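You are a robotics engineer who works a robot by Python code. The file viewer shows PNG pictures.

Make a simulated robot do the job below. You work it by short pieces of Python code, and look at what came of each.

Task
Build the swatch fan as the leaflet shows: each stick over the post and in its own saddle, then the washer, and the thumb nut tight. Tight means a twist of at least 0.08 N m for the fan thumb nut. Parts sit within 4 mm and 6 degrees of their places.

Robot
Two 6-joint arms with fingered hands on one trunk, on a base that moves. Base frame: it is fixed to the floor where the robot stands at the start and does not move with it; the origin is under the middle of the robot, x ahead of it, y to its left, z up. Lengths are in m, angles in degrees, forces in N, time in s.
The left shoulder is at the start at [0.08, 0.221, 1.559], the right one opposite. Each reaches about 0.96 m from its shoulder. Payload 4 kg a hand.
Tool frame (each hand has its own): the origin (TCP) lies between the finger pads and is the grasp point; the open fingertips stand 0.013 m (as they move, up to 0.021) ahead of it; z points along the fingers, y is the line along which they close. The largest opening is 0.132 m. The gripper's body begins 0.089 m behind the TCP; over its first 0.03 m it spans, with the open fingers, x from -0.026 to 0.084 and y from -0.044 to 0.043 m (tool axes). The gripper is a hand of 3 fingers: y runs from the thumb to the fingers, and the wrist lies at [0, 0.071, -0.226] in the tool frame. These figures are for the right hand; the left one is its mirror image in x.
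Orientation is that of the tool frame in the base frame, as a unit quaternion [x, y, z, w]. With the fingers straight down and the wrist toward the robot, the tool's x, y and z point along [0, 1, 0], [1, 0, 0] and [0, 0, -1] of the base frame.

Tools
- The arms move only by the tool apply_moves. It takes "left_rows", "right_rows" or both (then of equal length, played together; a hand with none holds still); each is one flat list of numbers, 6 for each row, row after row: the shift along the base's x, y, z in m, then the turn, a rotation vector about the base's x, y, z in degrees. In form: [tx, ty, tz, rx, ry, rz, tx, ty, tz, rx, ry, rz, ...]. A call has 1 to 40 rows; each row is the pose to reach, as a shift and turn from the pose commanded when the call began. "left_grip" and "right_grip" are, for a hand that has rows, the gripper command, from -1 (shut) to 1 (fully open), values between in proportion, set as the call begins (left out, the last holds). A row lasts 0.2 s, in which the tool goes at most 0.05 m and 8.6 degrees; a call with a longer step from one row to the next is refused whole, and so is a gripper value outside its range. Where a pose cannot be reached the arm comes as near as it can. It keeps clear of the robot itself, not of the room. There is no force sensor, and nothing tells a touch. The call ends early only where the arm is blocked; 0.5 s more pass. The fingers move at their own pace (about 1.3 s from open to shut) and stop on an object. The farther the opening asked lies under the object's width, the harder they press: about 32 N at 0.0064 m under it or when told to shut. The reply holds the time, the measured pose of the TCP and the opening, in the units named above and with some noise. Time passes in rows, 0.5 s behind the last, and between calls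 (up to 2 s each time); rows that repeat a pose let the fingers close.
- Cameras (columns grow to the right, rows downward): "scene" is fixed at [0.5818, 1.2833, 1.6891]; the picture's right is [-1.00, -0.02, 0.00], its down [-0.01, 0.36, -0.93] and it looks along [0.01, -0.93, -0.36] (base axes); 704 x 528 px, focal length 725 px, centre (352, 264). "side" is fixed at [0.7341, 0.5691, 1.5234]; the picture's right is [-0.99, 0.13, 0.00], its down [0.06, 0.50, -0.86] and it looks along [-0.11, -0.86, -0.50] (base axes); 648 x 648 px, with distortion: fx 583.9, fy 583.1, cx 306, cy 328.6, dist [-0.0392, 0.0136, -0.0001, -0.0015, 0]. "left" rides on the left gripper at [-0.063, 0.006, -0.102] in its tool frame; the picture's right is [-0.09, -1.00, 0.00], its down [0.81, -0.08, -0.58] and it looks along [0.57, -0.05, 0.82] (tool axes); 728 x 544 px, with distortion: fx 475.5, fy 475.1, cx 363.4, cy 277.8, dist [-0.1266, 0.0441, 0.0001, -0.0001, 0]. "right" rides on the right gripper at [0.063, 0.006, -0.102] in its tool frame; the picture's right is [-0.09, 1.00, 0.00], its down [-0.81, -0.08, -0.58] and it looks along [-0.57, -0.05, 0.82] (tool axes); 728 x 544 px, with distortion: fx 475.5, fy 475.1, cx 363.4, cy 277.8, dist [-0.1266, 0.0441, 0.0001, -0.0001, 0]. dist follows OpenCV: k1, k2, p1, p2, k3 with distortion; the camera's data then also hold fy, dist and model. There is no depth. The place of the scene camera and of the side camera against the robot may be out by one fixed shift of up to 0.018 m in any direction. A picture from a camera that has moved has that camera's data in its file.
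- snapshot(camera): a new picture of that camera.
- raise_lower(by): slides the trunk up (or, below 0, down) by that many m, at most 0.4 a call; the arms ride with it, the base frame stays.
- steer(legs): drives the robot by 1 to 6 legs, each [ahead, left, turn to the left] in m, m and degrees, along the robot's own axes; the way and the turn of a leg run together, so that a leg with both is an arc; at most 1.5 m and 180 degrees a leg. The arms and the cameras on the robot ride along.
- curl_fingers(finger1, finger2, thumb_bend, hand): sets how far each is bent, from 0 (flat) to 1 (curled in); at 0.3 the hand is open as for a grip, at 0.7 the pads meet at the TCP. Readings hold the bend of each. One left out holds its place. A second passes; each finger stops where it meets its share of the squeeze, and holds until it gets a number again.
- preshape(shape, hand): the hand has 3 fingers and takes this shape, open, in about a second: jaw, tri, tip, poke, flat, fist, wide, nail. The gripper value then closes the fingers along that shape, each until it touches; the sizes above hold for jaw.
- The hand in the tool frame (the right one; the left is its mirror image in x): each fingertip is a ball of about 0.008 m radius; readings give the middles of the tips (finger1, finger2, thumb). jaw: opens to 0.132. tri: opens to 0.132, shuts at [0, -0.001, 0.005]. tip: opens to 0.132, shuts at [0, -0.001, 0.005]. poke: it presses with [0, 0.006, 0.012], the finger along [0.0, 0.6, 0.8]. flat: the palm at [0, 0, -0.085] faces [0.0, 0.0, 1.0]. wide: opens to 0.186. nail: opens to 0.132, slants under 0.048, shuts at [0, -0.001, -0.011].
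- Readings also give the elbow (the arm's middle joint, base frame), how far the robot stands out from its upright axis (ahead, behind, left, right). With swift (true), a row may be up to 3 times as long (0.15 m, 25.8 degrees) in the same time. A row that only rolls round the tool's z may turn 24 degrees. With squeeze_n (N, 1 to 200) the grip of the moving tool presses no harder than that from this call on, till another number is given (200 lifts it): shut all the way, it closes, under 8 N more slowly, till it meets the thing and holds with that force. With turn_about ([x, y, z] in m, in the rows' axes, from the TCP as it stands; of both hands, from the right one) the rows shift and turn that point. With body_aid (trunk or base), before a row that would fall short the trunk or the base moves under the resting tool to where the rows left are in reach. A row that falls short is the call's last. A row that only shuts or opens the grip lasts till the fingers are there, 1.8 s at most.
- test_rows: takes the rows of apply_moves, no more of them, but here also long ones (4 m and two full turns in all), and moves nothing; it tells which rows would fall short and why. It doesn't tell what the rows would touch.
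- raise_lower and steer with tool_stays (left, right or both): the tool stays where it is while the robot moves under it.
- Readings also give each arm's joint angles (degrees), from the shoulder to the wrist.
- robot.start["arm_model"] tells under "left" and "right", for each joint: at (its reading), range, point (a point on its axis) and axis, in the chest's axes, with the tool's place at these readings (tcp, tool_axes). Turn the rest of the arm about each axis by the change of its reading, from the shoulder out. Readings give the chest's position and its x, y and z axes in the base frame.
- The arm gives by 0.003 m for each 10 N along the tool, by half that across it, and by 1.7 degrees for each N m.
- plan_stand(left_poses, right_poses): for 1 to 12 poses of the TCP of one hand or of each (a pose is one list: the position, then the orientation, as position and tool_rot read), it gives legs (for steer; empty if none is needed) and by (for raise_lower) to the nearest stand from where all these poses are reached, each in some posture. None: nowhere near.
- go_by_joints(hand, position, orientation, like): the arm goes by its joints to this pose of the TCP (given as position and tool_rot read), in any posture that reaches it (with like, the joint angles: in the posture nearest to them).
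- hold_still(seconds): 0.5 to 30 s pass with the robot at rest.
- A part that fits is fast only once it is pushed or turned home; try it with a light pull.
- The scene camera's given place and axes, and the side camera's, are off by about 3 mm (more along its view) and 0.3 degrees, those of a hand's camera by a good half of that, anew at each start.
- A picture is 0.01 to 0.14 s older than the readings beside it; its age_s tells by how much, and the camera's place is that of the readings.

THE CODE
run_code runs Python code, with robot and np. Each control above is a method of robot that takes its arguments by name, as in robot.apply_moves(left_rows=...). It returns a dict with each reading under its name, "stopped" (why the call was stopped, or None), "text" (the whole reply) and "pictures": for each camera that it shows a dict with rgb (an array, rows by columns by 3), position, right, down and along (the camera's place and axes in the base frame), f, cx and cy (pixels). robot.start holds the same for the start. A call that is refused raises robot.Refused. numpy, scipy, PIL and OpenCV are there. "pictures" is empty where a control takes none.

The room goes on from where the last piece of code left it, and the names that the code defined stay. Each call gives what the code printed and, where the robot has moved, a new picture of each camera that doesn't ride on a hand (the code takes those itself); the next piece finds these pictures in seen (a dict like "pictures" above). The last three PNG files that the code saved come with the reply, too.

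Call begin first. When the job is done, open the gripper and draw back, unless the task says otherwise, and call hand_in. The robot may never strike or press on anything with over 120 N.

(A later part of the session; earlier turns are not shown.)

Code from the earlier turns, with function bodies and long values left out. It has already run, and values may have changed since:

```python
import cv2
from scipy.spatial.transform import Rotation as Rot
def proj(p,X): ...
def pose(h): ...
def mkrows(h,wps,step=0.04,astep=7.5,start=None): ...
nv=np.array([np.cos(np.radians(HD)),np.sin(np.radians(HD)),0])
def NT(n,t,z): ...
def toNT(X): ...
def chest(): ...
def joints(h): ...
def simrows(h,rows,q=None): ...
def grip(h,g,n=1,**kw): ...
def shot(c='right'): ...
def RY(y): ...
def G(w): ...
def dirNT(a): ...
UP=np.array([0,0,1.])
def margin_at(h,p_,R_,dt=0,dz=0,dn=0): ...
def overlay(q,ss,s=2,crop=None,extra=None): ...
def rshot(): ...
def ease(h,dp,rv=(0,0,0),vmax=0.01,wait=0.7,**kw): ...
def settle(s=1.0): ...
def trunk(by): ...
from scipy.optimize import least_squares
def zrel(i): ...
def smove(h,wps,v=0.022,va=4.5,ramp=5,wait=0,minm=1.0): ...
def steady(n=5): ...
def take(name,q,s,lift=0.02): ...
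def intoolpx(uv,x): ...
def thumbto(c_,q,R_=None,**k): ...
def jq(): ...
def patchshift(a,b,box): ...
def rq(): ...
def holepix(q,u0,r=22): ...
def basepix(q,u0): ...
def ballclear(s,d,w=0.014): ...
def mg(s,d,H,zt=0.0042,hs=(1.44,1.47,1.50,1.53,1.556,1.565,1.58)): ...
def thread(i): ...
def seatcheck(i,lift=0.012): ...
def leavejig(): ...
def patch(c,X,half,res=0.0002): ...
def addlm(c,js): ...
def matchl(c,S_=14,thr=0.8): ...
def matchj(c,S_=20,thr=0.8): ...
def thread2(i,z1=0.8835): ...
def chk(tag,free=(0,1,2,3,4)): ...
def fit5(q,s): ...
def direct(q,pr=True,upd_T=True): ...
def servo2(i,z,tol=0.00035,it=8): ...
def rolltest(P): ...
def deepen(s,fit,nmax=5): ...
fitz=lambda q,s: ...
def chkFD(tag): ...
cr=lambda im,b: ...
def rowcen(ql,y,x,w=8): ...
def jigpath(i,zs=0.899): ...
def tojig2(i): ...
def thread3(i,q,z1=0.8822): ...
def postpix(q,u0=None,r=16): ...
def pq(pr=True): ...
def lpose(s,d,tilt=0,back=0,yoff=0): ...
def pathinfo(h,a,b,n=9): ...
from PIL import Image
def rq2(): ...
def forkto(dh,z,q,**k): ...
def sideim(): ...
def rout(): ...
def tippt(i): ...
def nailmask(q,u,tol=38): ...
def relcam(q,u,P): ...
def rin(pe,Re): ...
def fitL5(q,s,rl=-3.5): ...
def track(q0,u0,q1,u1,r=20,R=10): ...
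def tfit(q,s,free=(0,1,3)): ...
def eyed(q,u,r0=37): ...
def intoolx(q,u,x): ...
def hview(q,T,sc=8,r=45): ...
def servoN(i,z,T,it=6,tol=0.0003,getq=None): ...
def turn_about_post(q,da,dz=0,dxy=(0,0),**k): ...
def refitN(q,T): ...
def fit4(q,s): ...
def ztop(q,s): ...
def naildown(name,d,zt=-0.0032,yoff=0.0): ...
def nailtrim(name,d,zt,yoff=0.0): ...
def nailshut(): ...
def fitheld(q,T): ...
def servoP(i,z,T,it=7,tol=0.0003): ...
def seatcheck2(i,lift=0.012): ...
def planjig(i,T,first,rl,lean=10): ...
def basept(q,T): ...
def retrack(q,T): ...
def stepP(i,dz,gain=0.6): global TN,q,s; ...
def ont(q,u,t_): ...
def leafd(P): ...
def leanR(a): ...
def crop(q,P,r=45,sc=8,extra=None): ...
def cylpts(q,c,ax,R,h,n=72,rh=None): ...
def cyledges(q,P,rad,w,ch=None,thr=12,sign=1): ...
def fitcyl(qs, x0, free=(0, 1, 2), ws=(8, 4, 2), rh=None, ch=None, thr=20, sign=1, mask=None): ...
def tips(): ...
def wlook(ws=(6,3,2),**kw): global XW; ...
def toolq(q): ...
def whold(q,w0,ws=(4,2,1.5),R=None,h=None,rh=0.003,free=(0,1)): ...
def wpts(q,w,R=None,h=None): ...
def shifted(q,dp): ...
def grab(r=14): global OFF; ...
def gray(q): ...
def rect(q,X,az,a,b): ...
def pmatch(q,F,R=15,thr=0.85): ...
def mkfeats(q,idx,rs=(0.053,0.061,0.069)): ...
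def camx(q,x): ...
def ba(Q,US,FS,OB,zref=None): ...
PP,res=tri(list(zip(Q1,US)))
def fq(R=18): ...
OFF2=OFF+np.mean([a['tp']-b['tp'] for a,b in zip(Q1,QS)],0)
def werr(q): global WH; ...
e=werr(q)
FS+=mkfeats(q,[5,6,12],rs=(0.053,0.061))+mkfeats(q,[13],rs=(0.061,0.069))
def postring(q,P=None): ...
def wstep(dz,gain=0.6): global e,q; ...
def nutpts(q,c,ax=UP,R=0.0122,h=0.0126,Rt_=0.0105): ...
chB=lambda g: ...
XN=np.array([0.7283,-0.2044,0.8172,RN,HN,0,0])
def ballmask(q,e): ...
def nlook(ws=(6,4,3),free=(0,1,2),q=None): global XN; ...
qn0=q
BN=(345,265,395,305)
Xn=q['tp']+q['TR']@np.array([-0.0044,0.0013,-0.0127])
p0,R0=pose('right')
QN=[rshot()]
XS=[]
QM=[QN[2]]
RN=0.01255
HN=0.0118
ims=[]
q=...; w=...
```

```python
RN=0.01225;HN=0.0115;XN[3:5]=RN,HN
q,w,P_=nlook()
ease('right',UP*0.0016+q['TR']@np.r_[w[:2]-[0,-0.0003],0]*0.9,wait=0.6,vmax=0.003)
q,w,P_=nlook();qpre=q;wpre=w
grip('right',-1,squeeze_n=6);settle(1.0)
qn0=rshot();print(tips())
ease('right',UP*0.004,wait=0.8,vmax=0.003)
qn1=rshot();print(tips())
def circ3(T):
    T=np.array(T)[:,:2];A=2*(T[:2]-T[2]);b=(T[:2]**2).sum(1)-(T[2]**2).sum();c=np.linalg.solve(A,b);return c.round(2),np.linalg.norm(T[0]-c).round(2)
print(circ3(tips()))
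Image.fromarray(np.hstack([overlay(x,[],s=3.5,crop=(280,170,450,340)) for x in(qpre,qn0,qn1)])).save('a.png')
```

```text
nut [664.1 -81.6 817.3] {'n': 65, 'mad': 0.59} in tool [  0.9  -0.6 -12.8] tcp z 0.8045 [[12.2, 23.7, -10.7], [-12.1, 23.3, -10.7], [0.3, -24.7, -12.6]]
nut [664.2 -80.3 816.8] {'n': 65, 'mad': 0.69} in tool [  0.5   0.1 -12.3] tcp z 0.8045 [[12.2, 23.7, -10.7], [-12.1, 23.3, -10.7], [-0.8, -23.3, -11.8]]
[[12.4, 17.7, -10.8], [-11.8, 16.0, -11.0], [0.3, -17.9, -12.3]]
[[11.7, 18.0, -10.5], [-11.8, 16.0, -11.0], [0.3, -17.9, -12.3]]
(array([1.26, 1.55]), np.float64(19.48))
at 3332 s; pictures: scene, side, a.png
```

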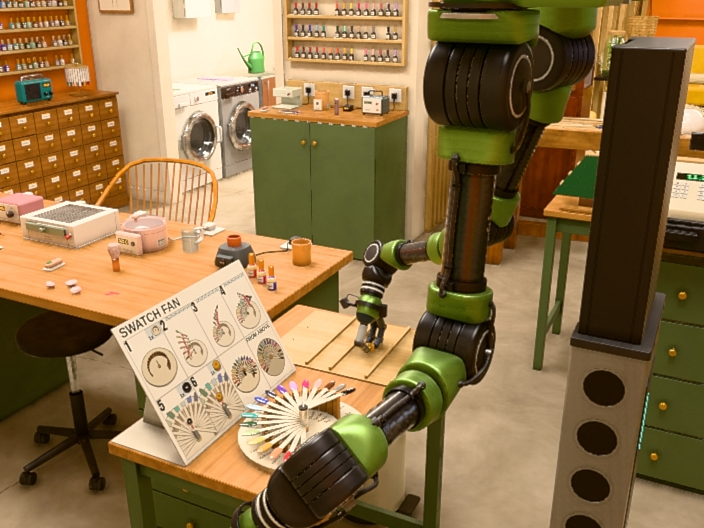

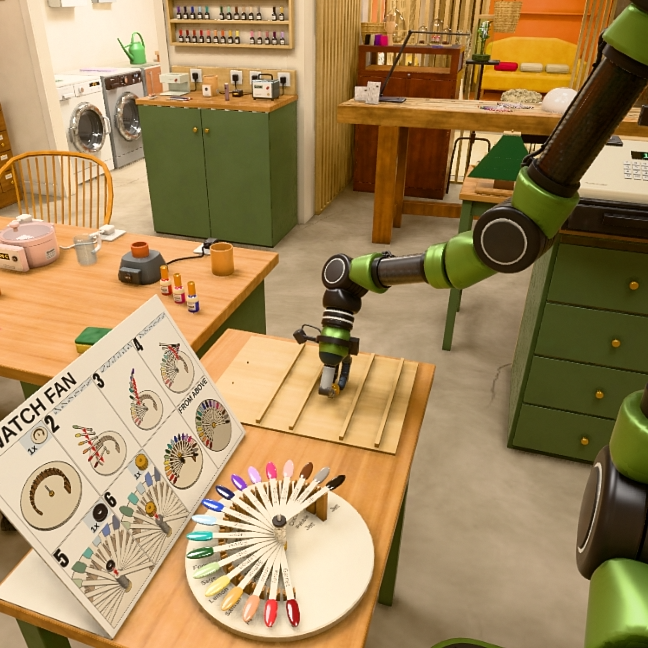

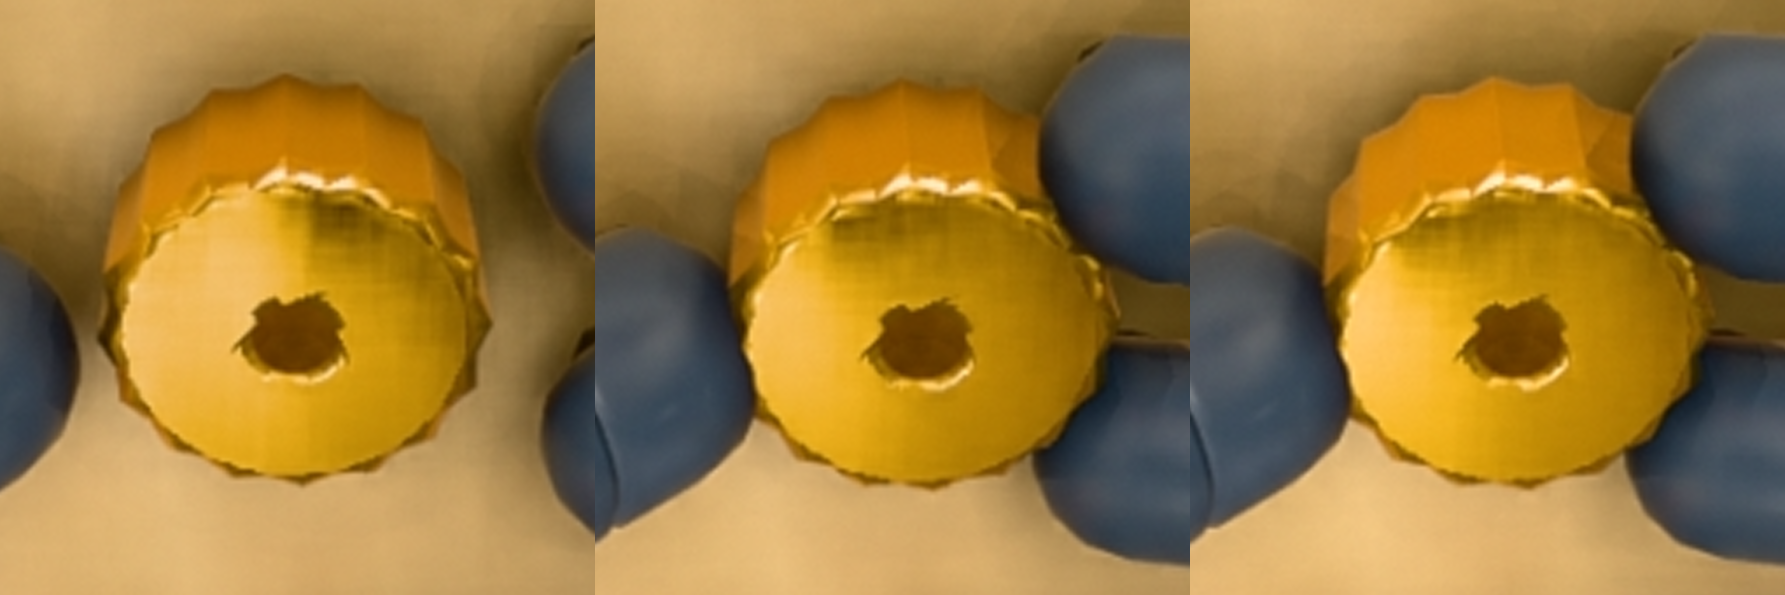

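```python
grip('right',-1,n=5,squeeze_n=12);settle(1.0)
qn2=rshot();print(tips(),circ3(tips()))
settle(3.0);qn3=rshot();print(tips(),circ3(tips()))
BN=(350,248,398,290);BR=(345,188,395,215)
print([ (patchshift(qn1,x,BN),patchshift(qn1,x,BR)) for x in(qn2,qn3)])
XN[:3]=toNT(qn3['tp']+qn3['TR']@np.array([0.0003,0.002,-0.0123]))
q,w,P_=nlook(q=qn3,free=(0,1))
Image.fromarray(np.hstack([overlay(x,[],s=3.5,crop=(280,170,450,340),extra=P_ if x is qn3 else None) for x in(qn1,qn2,qn3)])).save('a.png')
```

```text
[[11.7, 18.0, -10.5], [-11.8, 16.0, -11.0], [-0.3, -16.4, -13.3]] (array([1.19, 2.37]), np.float64(18.83))
[[11.7, 18.3, -11.1], [-11.8, 16.0, -11.0], [0.4, -17.0, -12.3]] (array([1.42, 2.13]), np.float64(19.16))
[((np.float64(1.85), np.float64(0.66)), (np.float64(0.42), np.float64(0.74))), ((np.float64(-0.45), np.float64(0.71)), (np.float64(-0.96), np.float64(0.7)))]
nut [663.3 -83.6 821. ] {'n': 28, 'mad': 0.43} in tool [ -0.4   1.8 -12.3] tcp z 0.8087 [[11.7, 18.3, -11.1], [-11.8, 16.0, -11.0], [0.4, -17.0, -12.3]]
at 3337 s; pictures: scene, side, a.png
```

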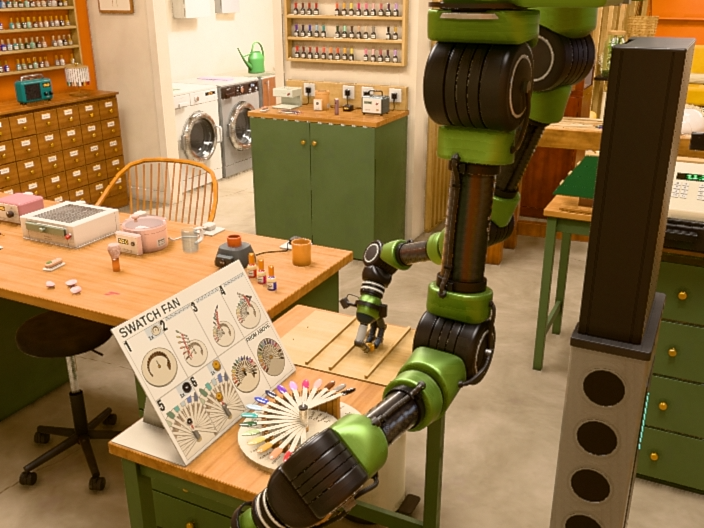

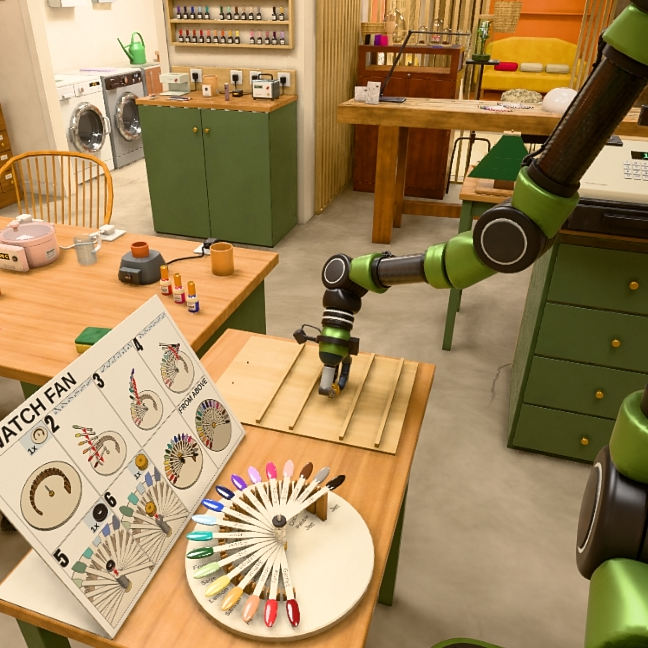

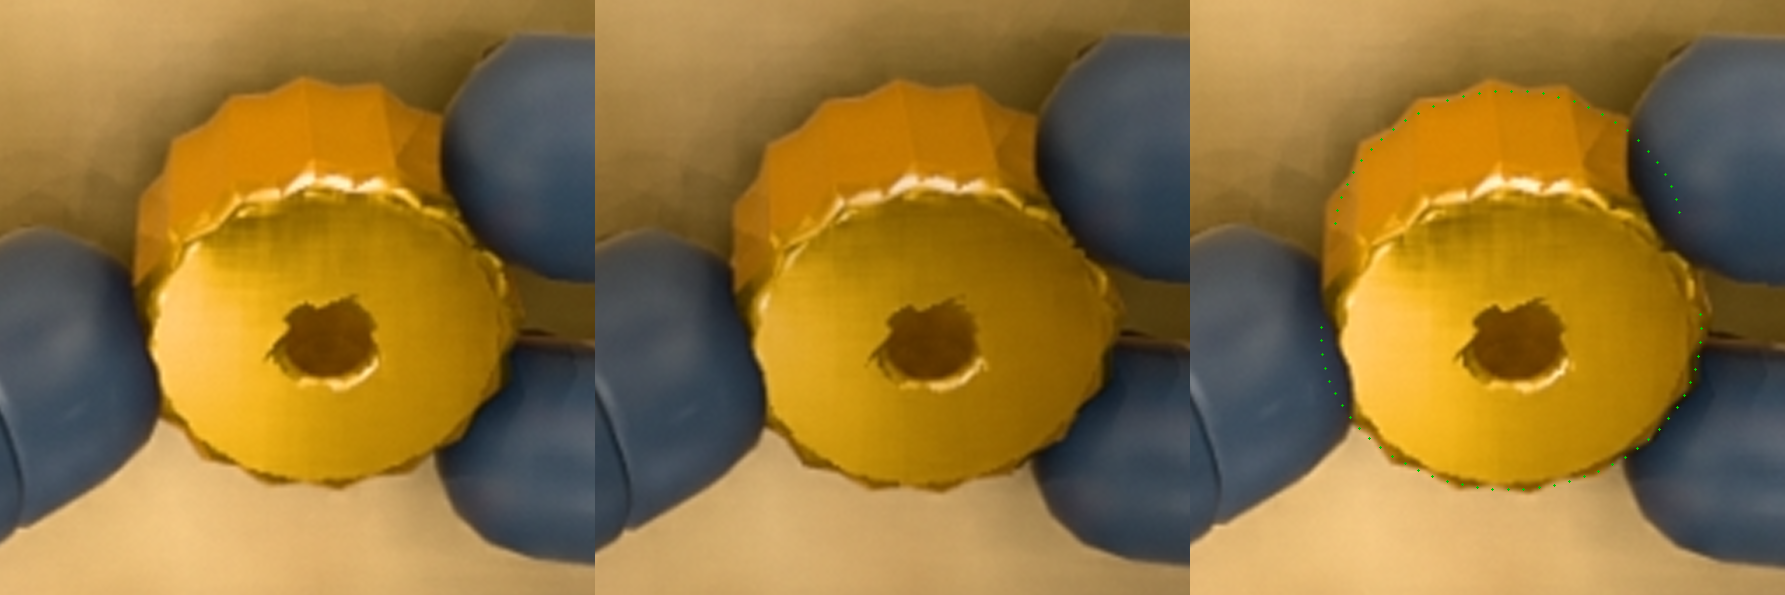

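```python
Image.fromarray(overlay(qpre,[],s=9,crop=(303,185,433,315))).save('a.png')
Image.fromarray(overlay(qn3,[],s=9,crop=(308,185,438,315))).save('b.png')
```

```text
at 3337 s; pictures: a.png, b.png
```

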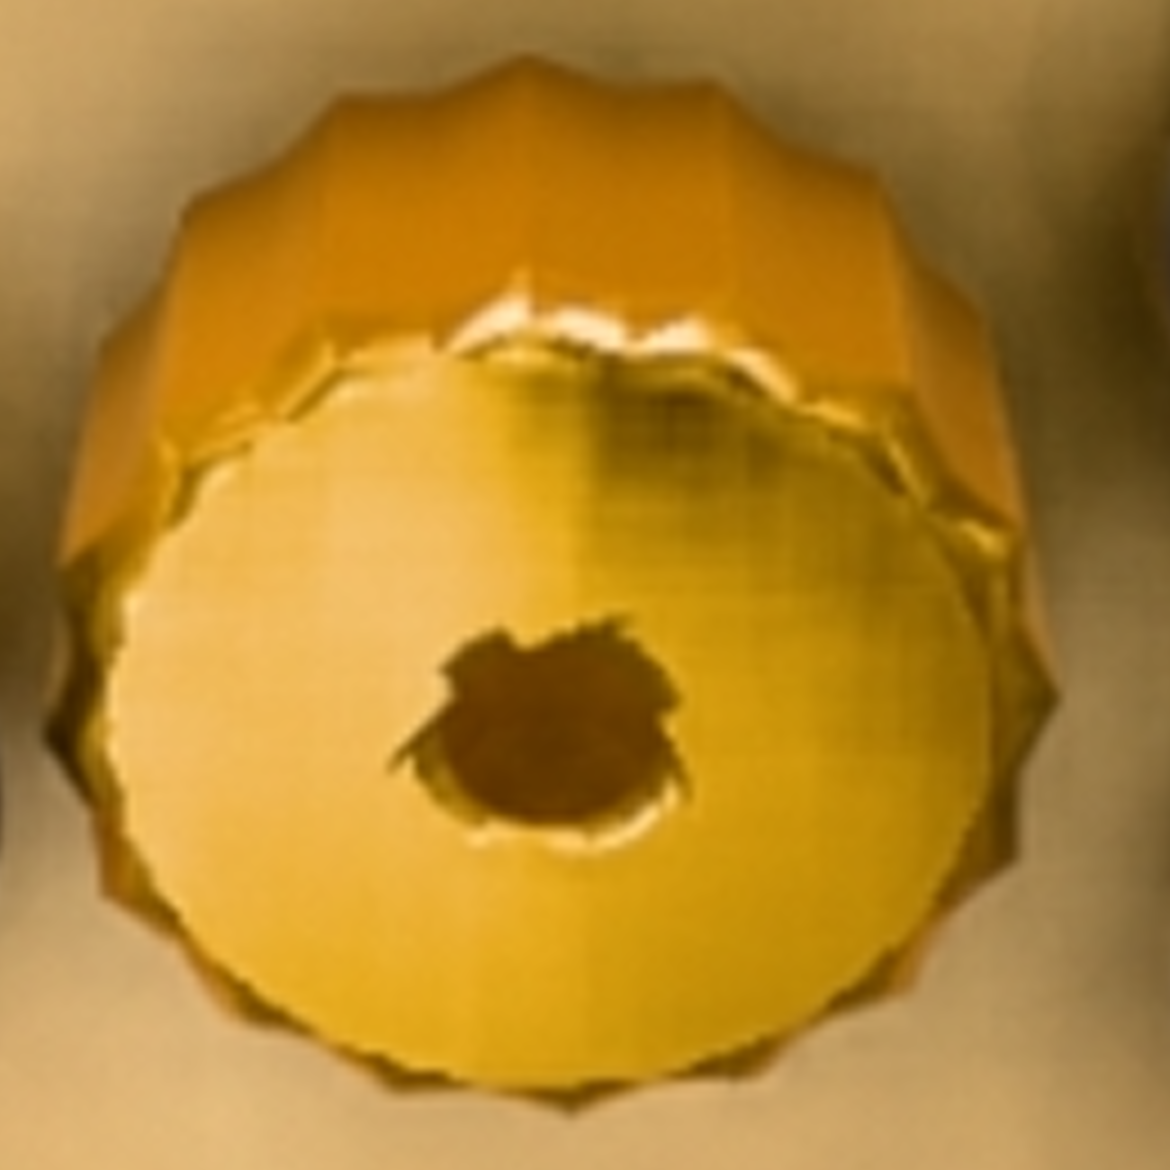

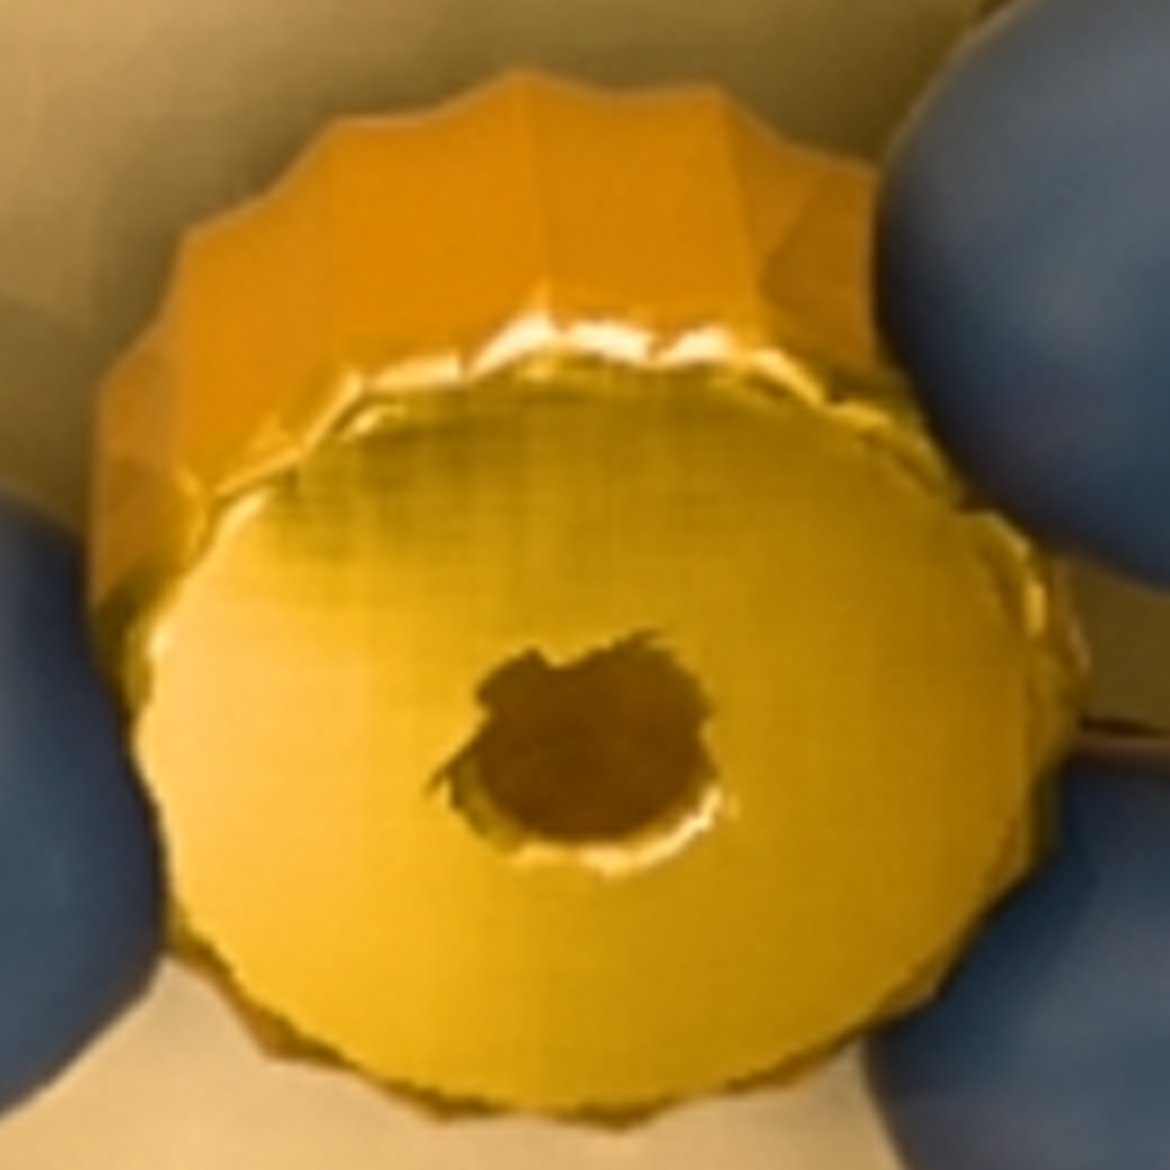

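```python
def ridge(x,K,top,RR,hh):
    # x: centre of top ring (tool, mm), rot about tool x, y (deg), spin (deg)
    a=np.radians(x[5]+22.5*np.array(K));P=np.c_[RR*np.cos(a),RR*np.sin(a),np.where(top,0,hh)]
    return (Rot.from_euler('xy',x[3:5],degrees=True).apply(P)+x[:3])*1e-3
def pk(x0,y0,B,T,sc=9): 
    K=list(B)+list(T);U=np.array([[x0+u/sc-0.5,y0+v/sc-0.5] for u,v in list(B.values())+list(T.values())]);return K,np.array([False]*len(B)+[True]*len(T)),U
K,top,U=pk(303,185,{-3:(103,350),-2:(186,205),-1:(338,96),0:(530,55),1:(720,82),2:(875,178),3:(978,315)},{4:(1058,697),5:(1016,858),6:(912,992),7:(762,1080),8:(572,1112),9:(388,1093),10:(232,1020),11:(102,895),12:(44,738),0:(525,268),3:(1020,525),13:(60,568)})
c=toolq(qpre);print('down in tool',(qpre['TR'].T@-UP).round(4))
for RR in(12.4,12.5,12.6):
    f=lambda y:(proj(c,ridge(y[:6],K,top,RR,y[6]))-U).ravel()
    so=least_squares(f,[0,0,-12,0,0,0,11],loss='soft_l1',f_scale=0.4);print(RR,so.x.round(2),np.abs(so.fun).mean().round(2))
    if RR==12.5: RRID,HRID=RR,so.x[6];xpre=so.x
K2,top2,U2=pk(308,185,{-3:(100,385),-2:(188,235),-1:(335,120),0:(526,68),1:(718,86)},{0:(547,282),4:(1090,672),7:(792,1085),8:(620,1131),9:(436,1122),10:(268,1055)})
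c=toolq(qn3);f=lambda y:(proj(c,ridge(y,K2,top2,RRID,HRID))-U2).ravel()
so=least_squares(f,xpre[:6],loss='soft_l1',f_scale=0.4);print(so.x.round(2),so.fun.round(1));xh=so.x
```

```text
down in tool [-0.0026 -0.0003  1.    ]
12.4 [  1.84   0.23 -14.27  -0.03  -0.62   2.64  11.23] 0.27
12.5 [  1.37   0.19 -13.57  -0.03  -0.62   2.64  11.32] 0.27
12.6 [  0.91   0.15 -12.87  -0.03  -0.62   2.64  11.41] 0.27
[  1.34   2.18 -14.57   2.67   0.08   0.75] [ 0.3 -0.2 -0.1 -0.1 -0.   0.3 -0.5  0.2 -0.4  0.   0.1 -0.2  0.7  1.6  1.   0.   0.  -0.  -0.2 -0.2 -0.1 -0.2]
at 3337 s; pictures: none, as the robot has not moved
```

```python
m=np.array([k!=4 for k in K2]);f=lambda y:np.r_[((proj(c,ridge(y,K2,top2,RRID,HRID))-U2)[m]).ravel()/0.3,(y[2]+13.6)/0.4]
so=least_squares(f,xh,loss='soft_l1');print(so.x.round(2),so.fun.round(1));xh=so.x
Rn=Rot.from_euler('xy',[xh[3]-xpre[3],xh[4]-xpre[4]-0.15],degrees=True)   # nut axis in tool
NB=xh[:3]*1e-3+Rn.apply([0,0,(HRID+0.6)*1e-3]);print('bottom centre in tool',NB*1000,Rn.as_euler('xyz',degrees=True))
def nutpose(P,yaw):
    R=RY(yaw)*Rn.inv();return P-R.apply(NB),R
for h in(1.551,1.576):
    print([ (y,round(float(margin_at('right',*nutpose(PP,y),dz=h-chest()[0][2])[0]))) for y in(-145,-140,-120,-90,-60,-30,-15,0)])
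p0,R0=pose('right')
wps=[nutpose(NT(0.664,-0.03,0.815),-90),nutpose(NT(0.664,0.02,0.825),-90),nutpose(NT(0.655,0.07,0.86),-90),nutpose(NT(0.64,0.12,0.895),-90),nutpose(NT(0.615,0.24,0.897),-90),nutpose(NT(0.605,0.3096,0.897),-90)]
print(simrows('right',mkrows('right',wps,0.02,4,start=pose('right')))[0])
smove('right',wps,v=0.02,wait=0.8)
q=fq(R=28);print(q['nf'],q['res'],q['x'].round(2),patchshift(qn3,q,BN),patchshift(qn3,q,BR),tips())
Image.fromarray(overlay(q,[],s=2,extra=np.vstack([postring(q),q['tp']+(q['TR']@ridge(xh,list(range(16))*2,np.array([True]*16+[False]*16),RRID,HRID).T).T]))).save('a.png')
```

```text
[  1.37   2.19 -14.69   2.58   0.29   0.75] [ 1.  -0.7 -0.2 -0.4  0.2  0.9 -1.3  0.6 -0.8  0.1  0.6 -0.   3.6  0.3  0.2  0.2 -0.6 -0.5 -0.4 -0.6 -2.7]
bottom centre in tool [ 1.5293  1.648  -2.7802] [2.6117 0.7567 0.    ]
[(-145, -1), (-140, -7), (-120, 23), (-90, 50), (-60, 34), (-30, 19), (-15, 14), (0, 10)]
[(-145, -1), (-140, -7), (-120, 25), (-90, 52), (-60, 38), (-30, 24), (-15, 20), (0, 17)]
31.01656501206105
23 0.015886307559185298 [-0.88 -1.26 -0.13  0.04 -0.18  0.01] (np.float64(-0.33), np.float64(-0.21)) None [[11.8, 16.6, -11.1], [-11.8, 16.0, -11.0], [0.4, -17.0, -12.3]]
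at 3344 s; pictures: scene, side, a.png
```

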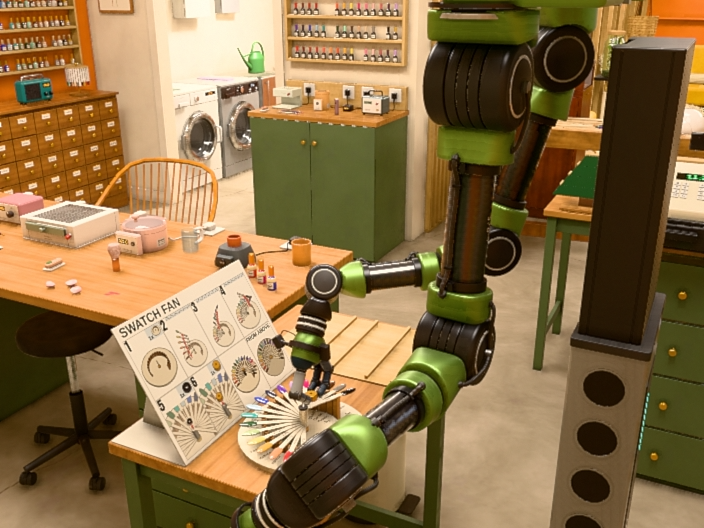

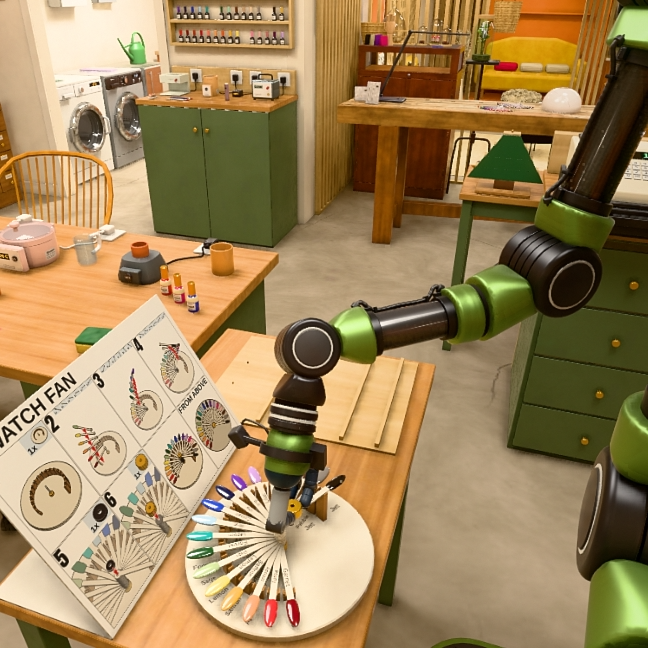

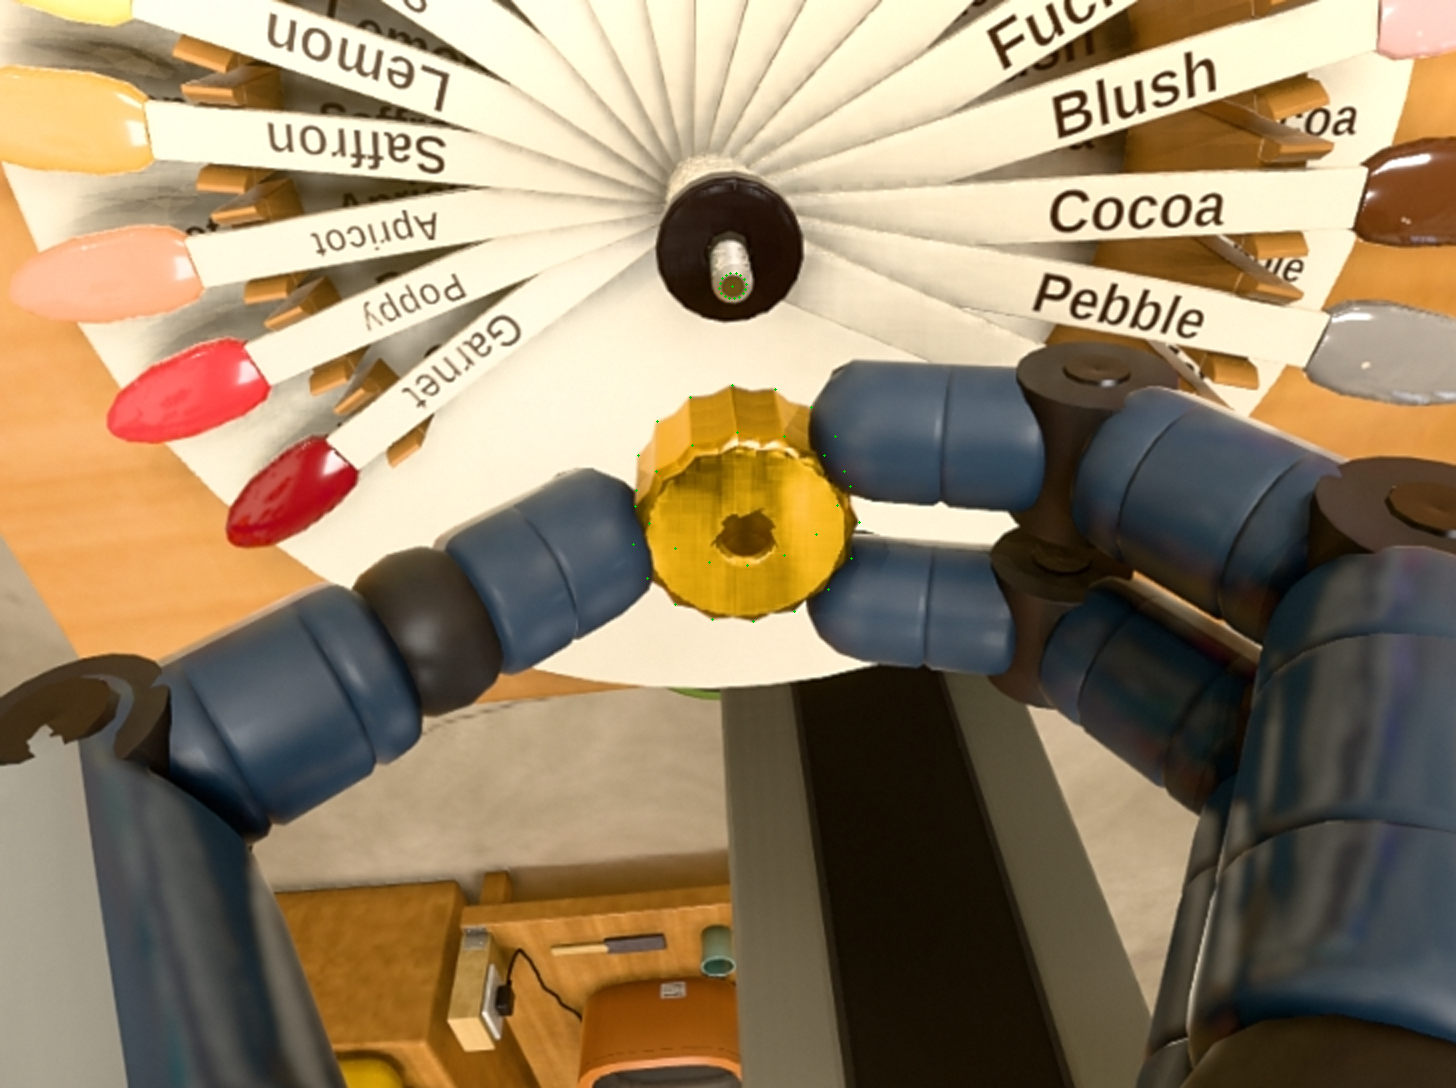

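```python
def handmask_ok(q,X):
    u=proj(q,X)[0]
    if not(12<u[0]<716 and 10<u[1]<534): return False
    poly=np.array([(0,320),(80,315),(165,280),(215,258),(280,222),(308,215),(315,185),(400,182),(415,170),(505,160),(600,165),(670,215),(728,222),(728,544),(490,544),(480,345),(400,335),(330,315),(260,365),(160,430),(180,544),(0,544)],np.float32)
    return cv2.pointPolygonTest(poly,(float(u[0]),float(u[1])),True)<-22
def addfeats(q):
    have={(F['i'],F['r']) for F in FS}
    new=[F for F in mkfeats(q,range(18)) if (F['i'],F['r']) not in have and handmask_ok(q,F['X'])]
    FS.extend(new);return [(F['i'],F['r']) for F in new]
VIEWS=[]
def view():
    global OFF2
    q=fq(R=25);OFF2=OFF2+q['x'][:3]*1e-3*0.5;print(q['nf'],round(q['res'],2),q['x'].round(2),addfeats(q));VIEWS.append(q);return q
ims=[]
for y in(-120,-90,-60,-30,0):
    for off in(0.02,0.0):
        smove('right',[nutpose(PP+UP*0.012-dirNT(y+90)*off,y)],v=0.012,va=5,wait=0.7);q=view()
        if off: ims.append(crop(q,PP,r=20,sc=8,extra=postring(q))[0])
Image.fromarray(np.hstack(ims)).save('b.png')
Image.fromarray(overlay(q,[],s=2,extra=np.vstack([postring(q)]+[F['X'] for F in FS]))).save('a.png');print(tips(),joints('right'))
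```

```text
20 0.02 [-0.67 -1.01  0.96  0.01  0.01 -0.05] [(5, 0.069), (6, 0.061), (6, 0.069), (17, 0.053), (17, 0.061)]
23 0.03 [-0.62  0.42 -0.86 -0.09 -0.15 -0.02] [(7, 0.053), (7, 0.061), (7, 0.069), (8, 0.053)]
23 0.02 [ 1.05  0.82 -0.41  0.   -0.05 -0.02] []
29 0.03 [-1.01 -1.38  1.56  0.05 -0.08 -0.  ] []
16 0.03 [ 1.32  0.44 -0.35  0.01 -0.06 -0.07] [(12, 0.069)]
18 0.03 [-0.56  0.81 -0.12  0.   -0.01 -0.06] [(10, 0.053), (10, 0.061), (11, 0.053), (11, 0.061)]
8 0.02 [ 0.61  1.08 -0.22 -0.01 -0.   -0.03] []
12 0.05 [ 0.02  0.01 -0.27  0.02 -0.02 -0.05] [(8, 0.061), (9, 0.053), (9, 0.061), (9, 0.069)]
10 0.04 [-1.86  0.98 -0.12 -0.01 -0.03 -0.08] [(8, 0.069)]
20 0.08 [-0.72 -0.41 -0.15 -0.04 -0.02 -0.09] []
[[11.8, 16.6, -11.1], [-11.8, 16.0, -11.0], [-0.2, -17.1, -11.9]] [ -36.1   26.8    0.    50.9   21.6 -108.    37.4]
at 3371 s; pictures: scene, side, b.png, a.png
```

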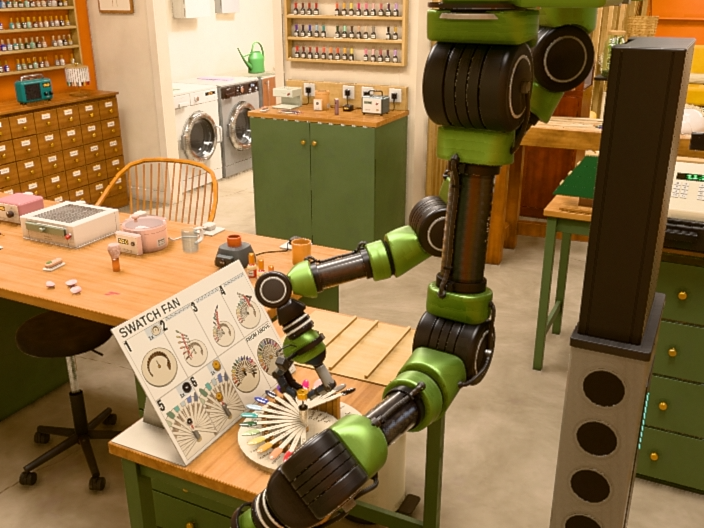

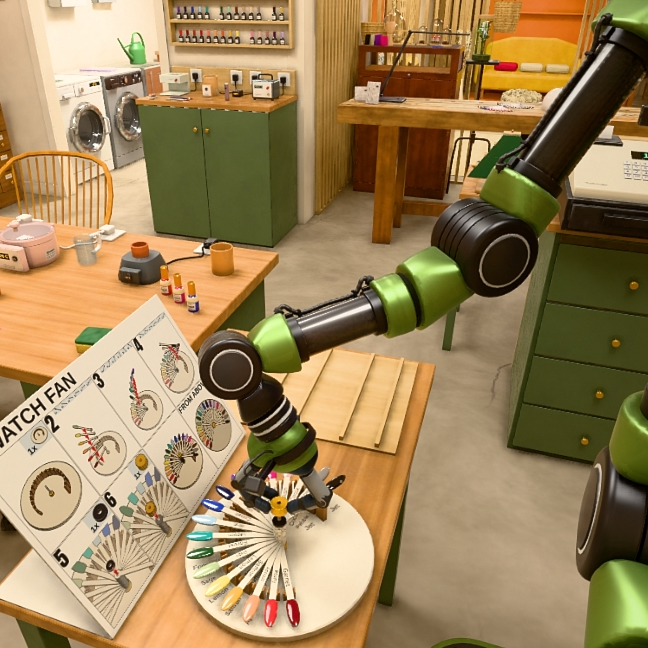

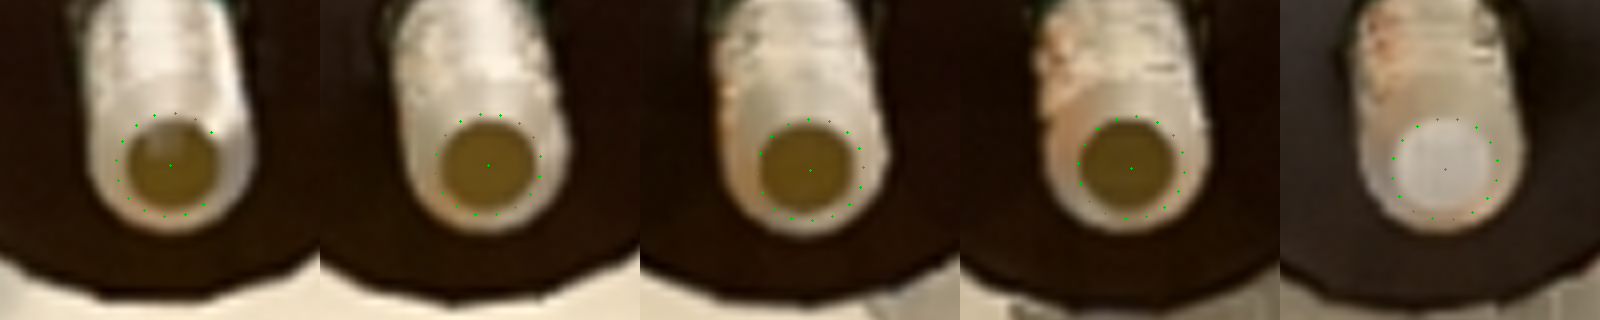

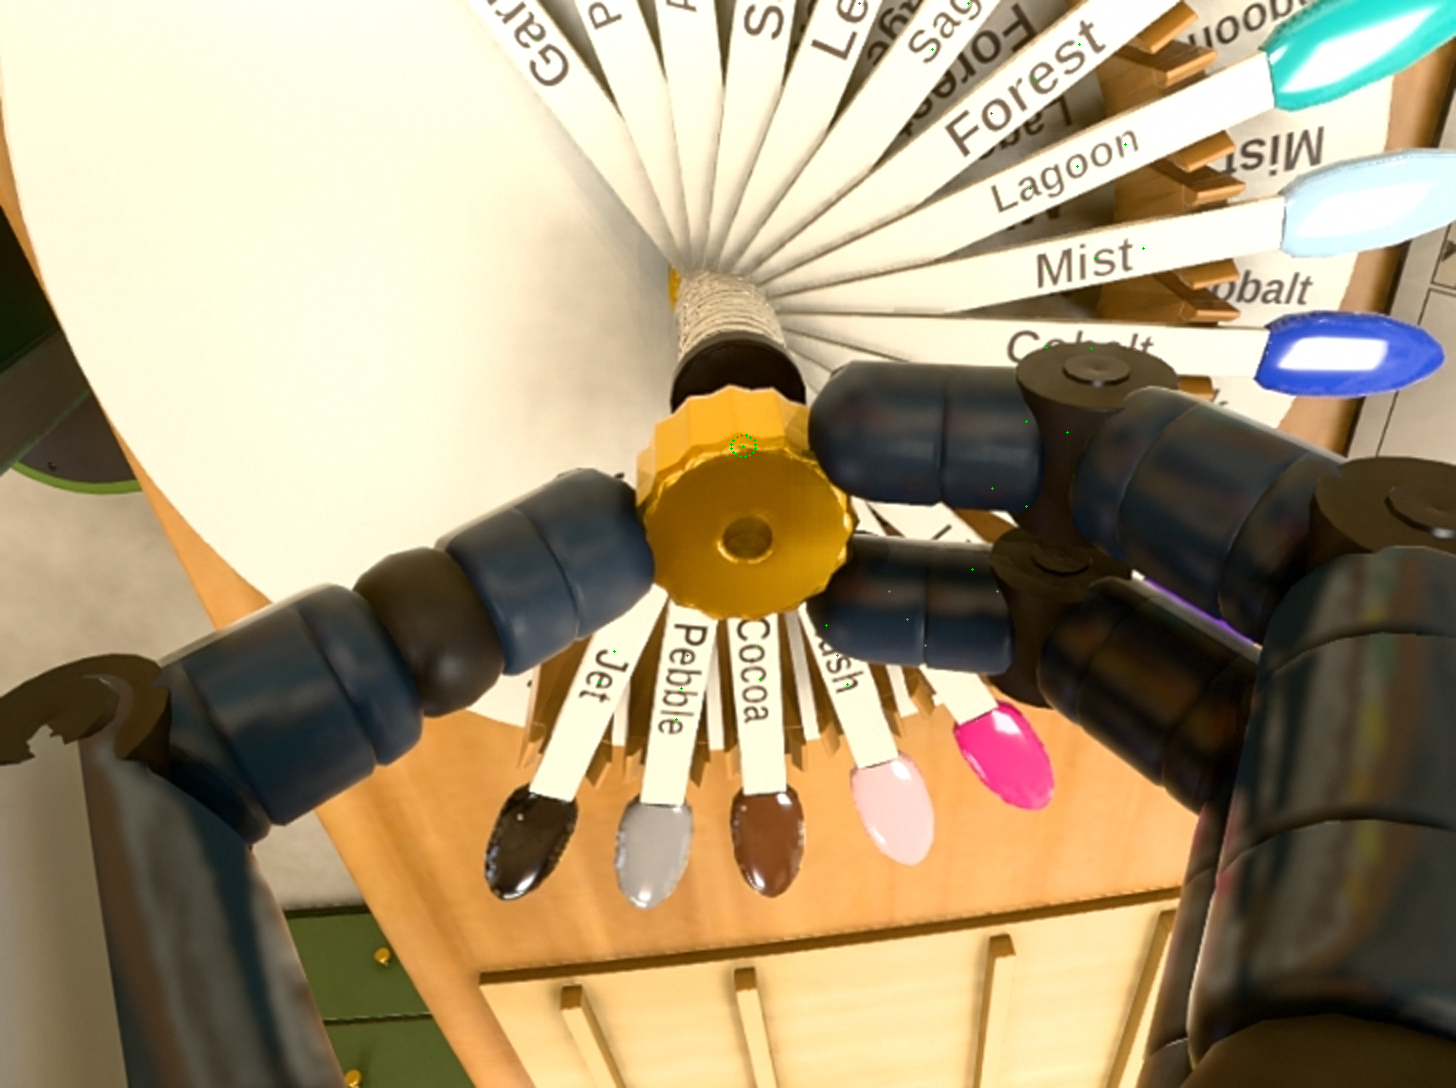

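```python
def ridgepts(q,x=None):
    x=xh if x is None else x
    return q['tp']+(q['TR']@ridge(x,list(range(16))+[-3,-2,-1,0,1,2],np.array([True]*16+[False]*6),RRID,HRID).T).T
def nerr(q,pr=True):
    c=q['tp']+q['TR']@NB;e=PP-c;ax=q['TR']@Rn.apply([0,0,-1])
    if pr: print('f%d %.2f'%(q['nf'],q['res']),'err n,t %.2f %.2f gap %.2f'%(toNT(e)[0]*1000,toNT(e)[1]*1000,-e[2]*1000),'tilt',np.degrees(toNT(ax)[:2]).round(1),np.array(tips())[:,1])
    return e
def nstep(dz,gain=0.6,R=14):
    global q,e
    ease('right',np.r_[e[:2]*gain,dz],wait=0.7,vmax=0.003);q=fq(R=R);e=nerr(q)
e=nerr(q);nstep(e[2]+0.004,0.8);nstep(e[2]+0.002)
Image.fromarray(overlay(q,[],s=9,crop=(308,185,438,315),extra=ridgepts(q))).save('a.png')
Image.fromarray(cv2.resize(shot('side')['rgb'][480:550,245:315],None,fx=12,fy=12,interpolation=cv2.INTER_CUBIC)).save('b.png')
```

```text
f20 0.08 err n,t 1.02 -2.49 gap 12.00 tilt [-0.1 -0.2] [ 16.6  16.  -17.1]
f18 0.06 err n,t 0.03 -0.07 gap 4.32 tilt [-0.2 -0.2] [ 16.6  16.  -17.1]
f19 0.04 err n,t -0.15 -0.65 gap 2.22 tilt [-0.1 -0.1] [ 16.6  16.  -17.1]
at 3374 s; pictures: scene, side, a.png, b.png
```

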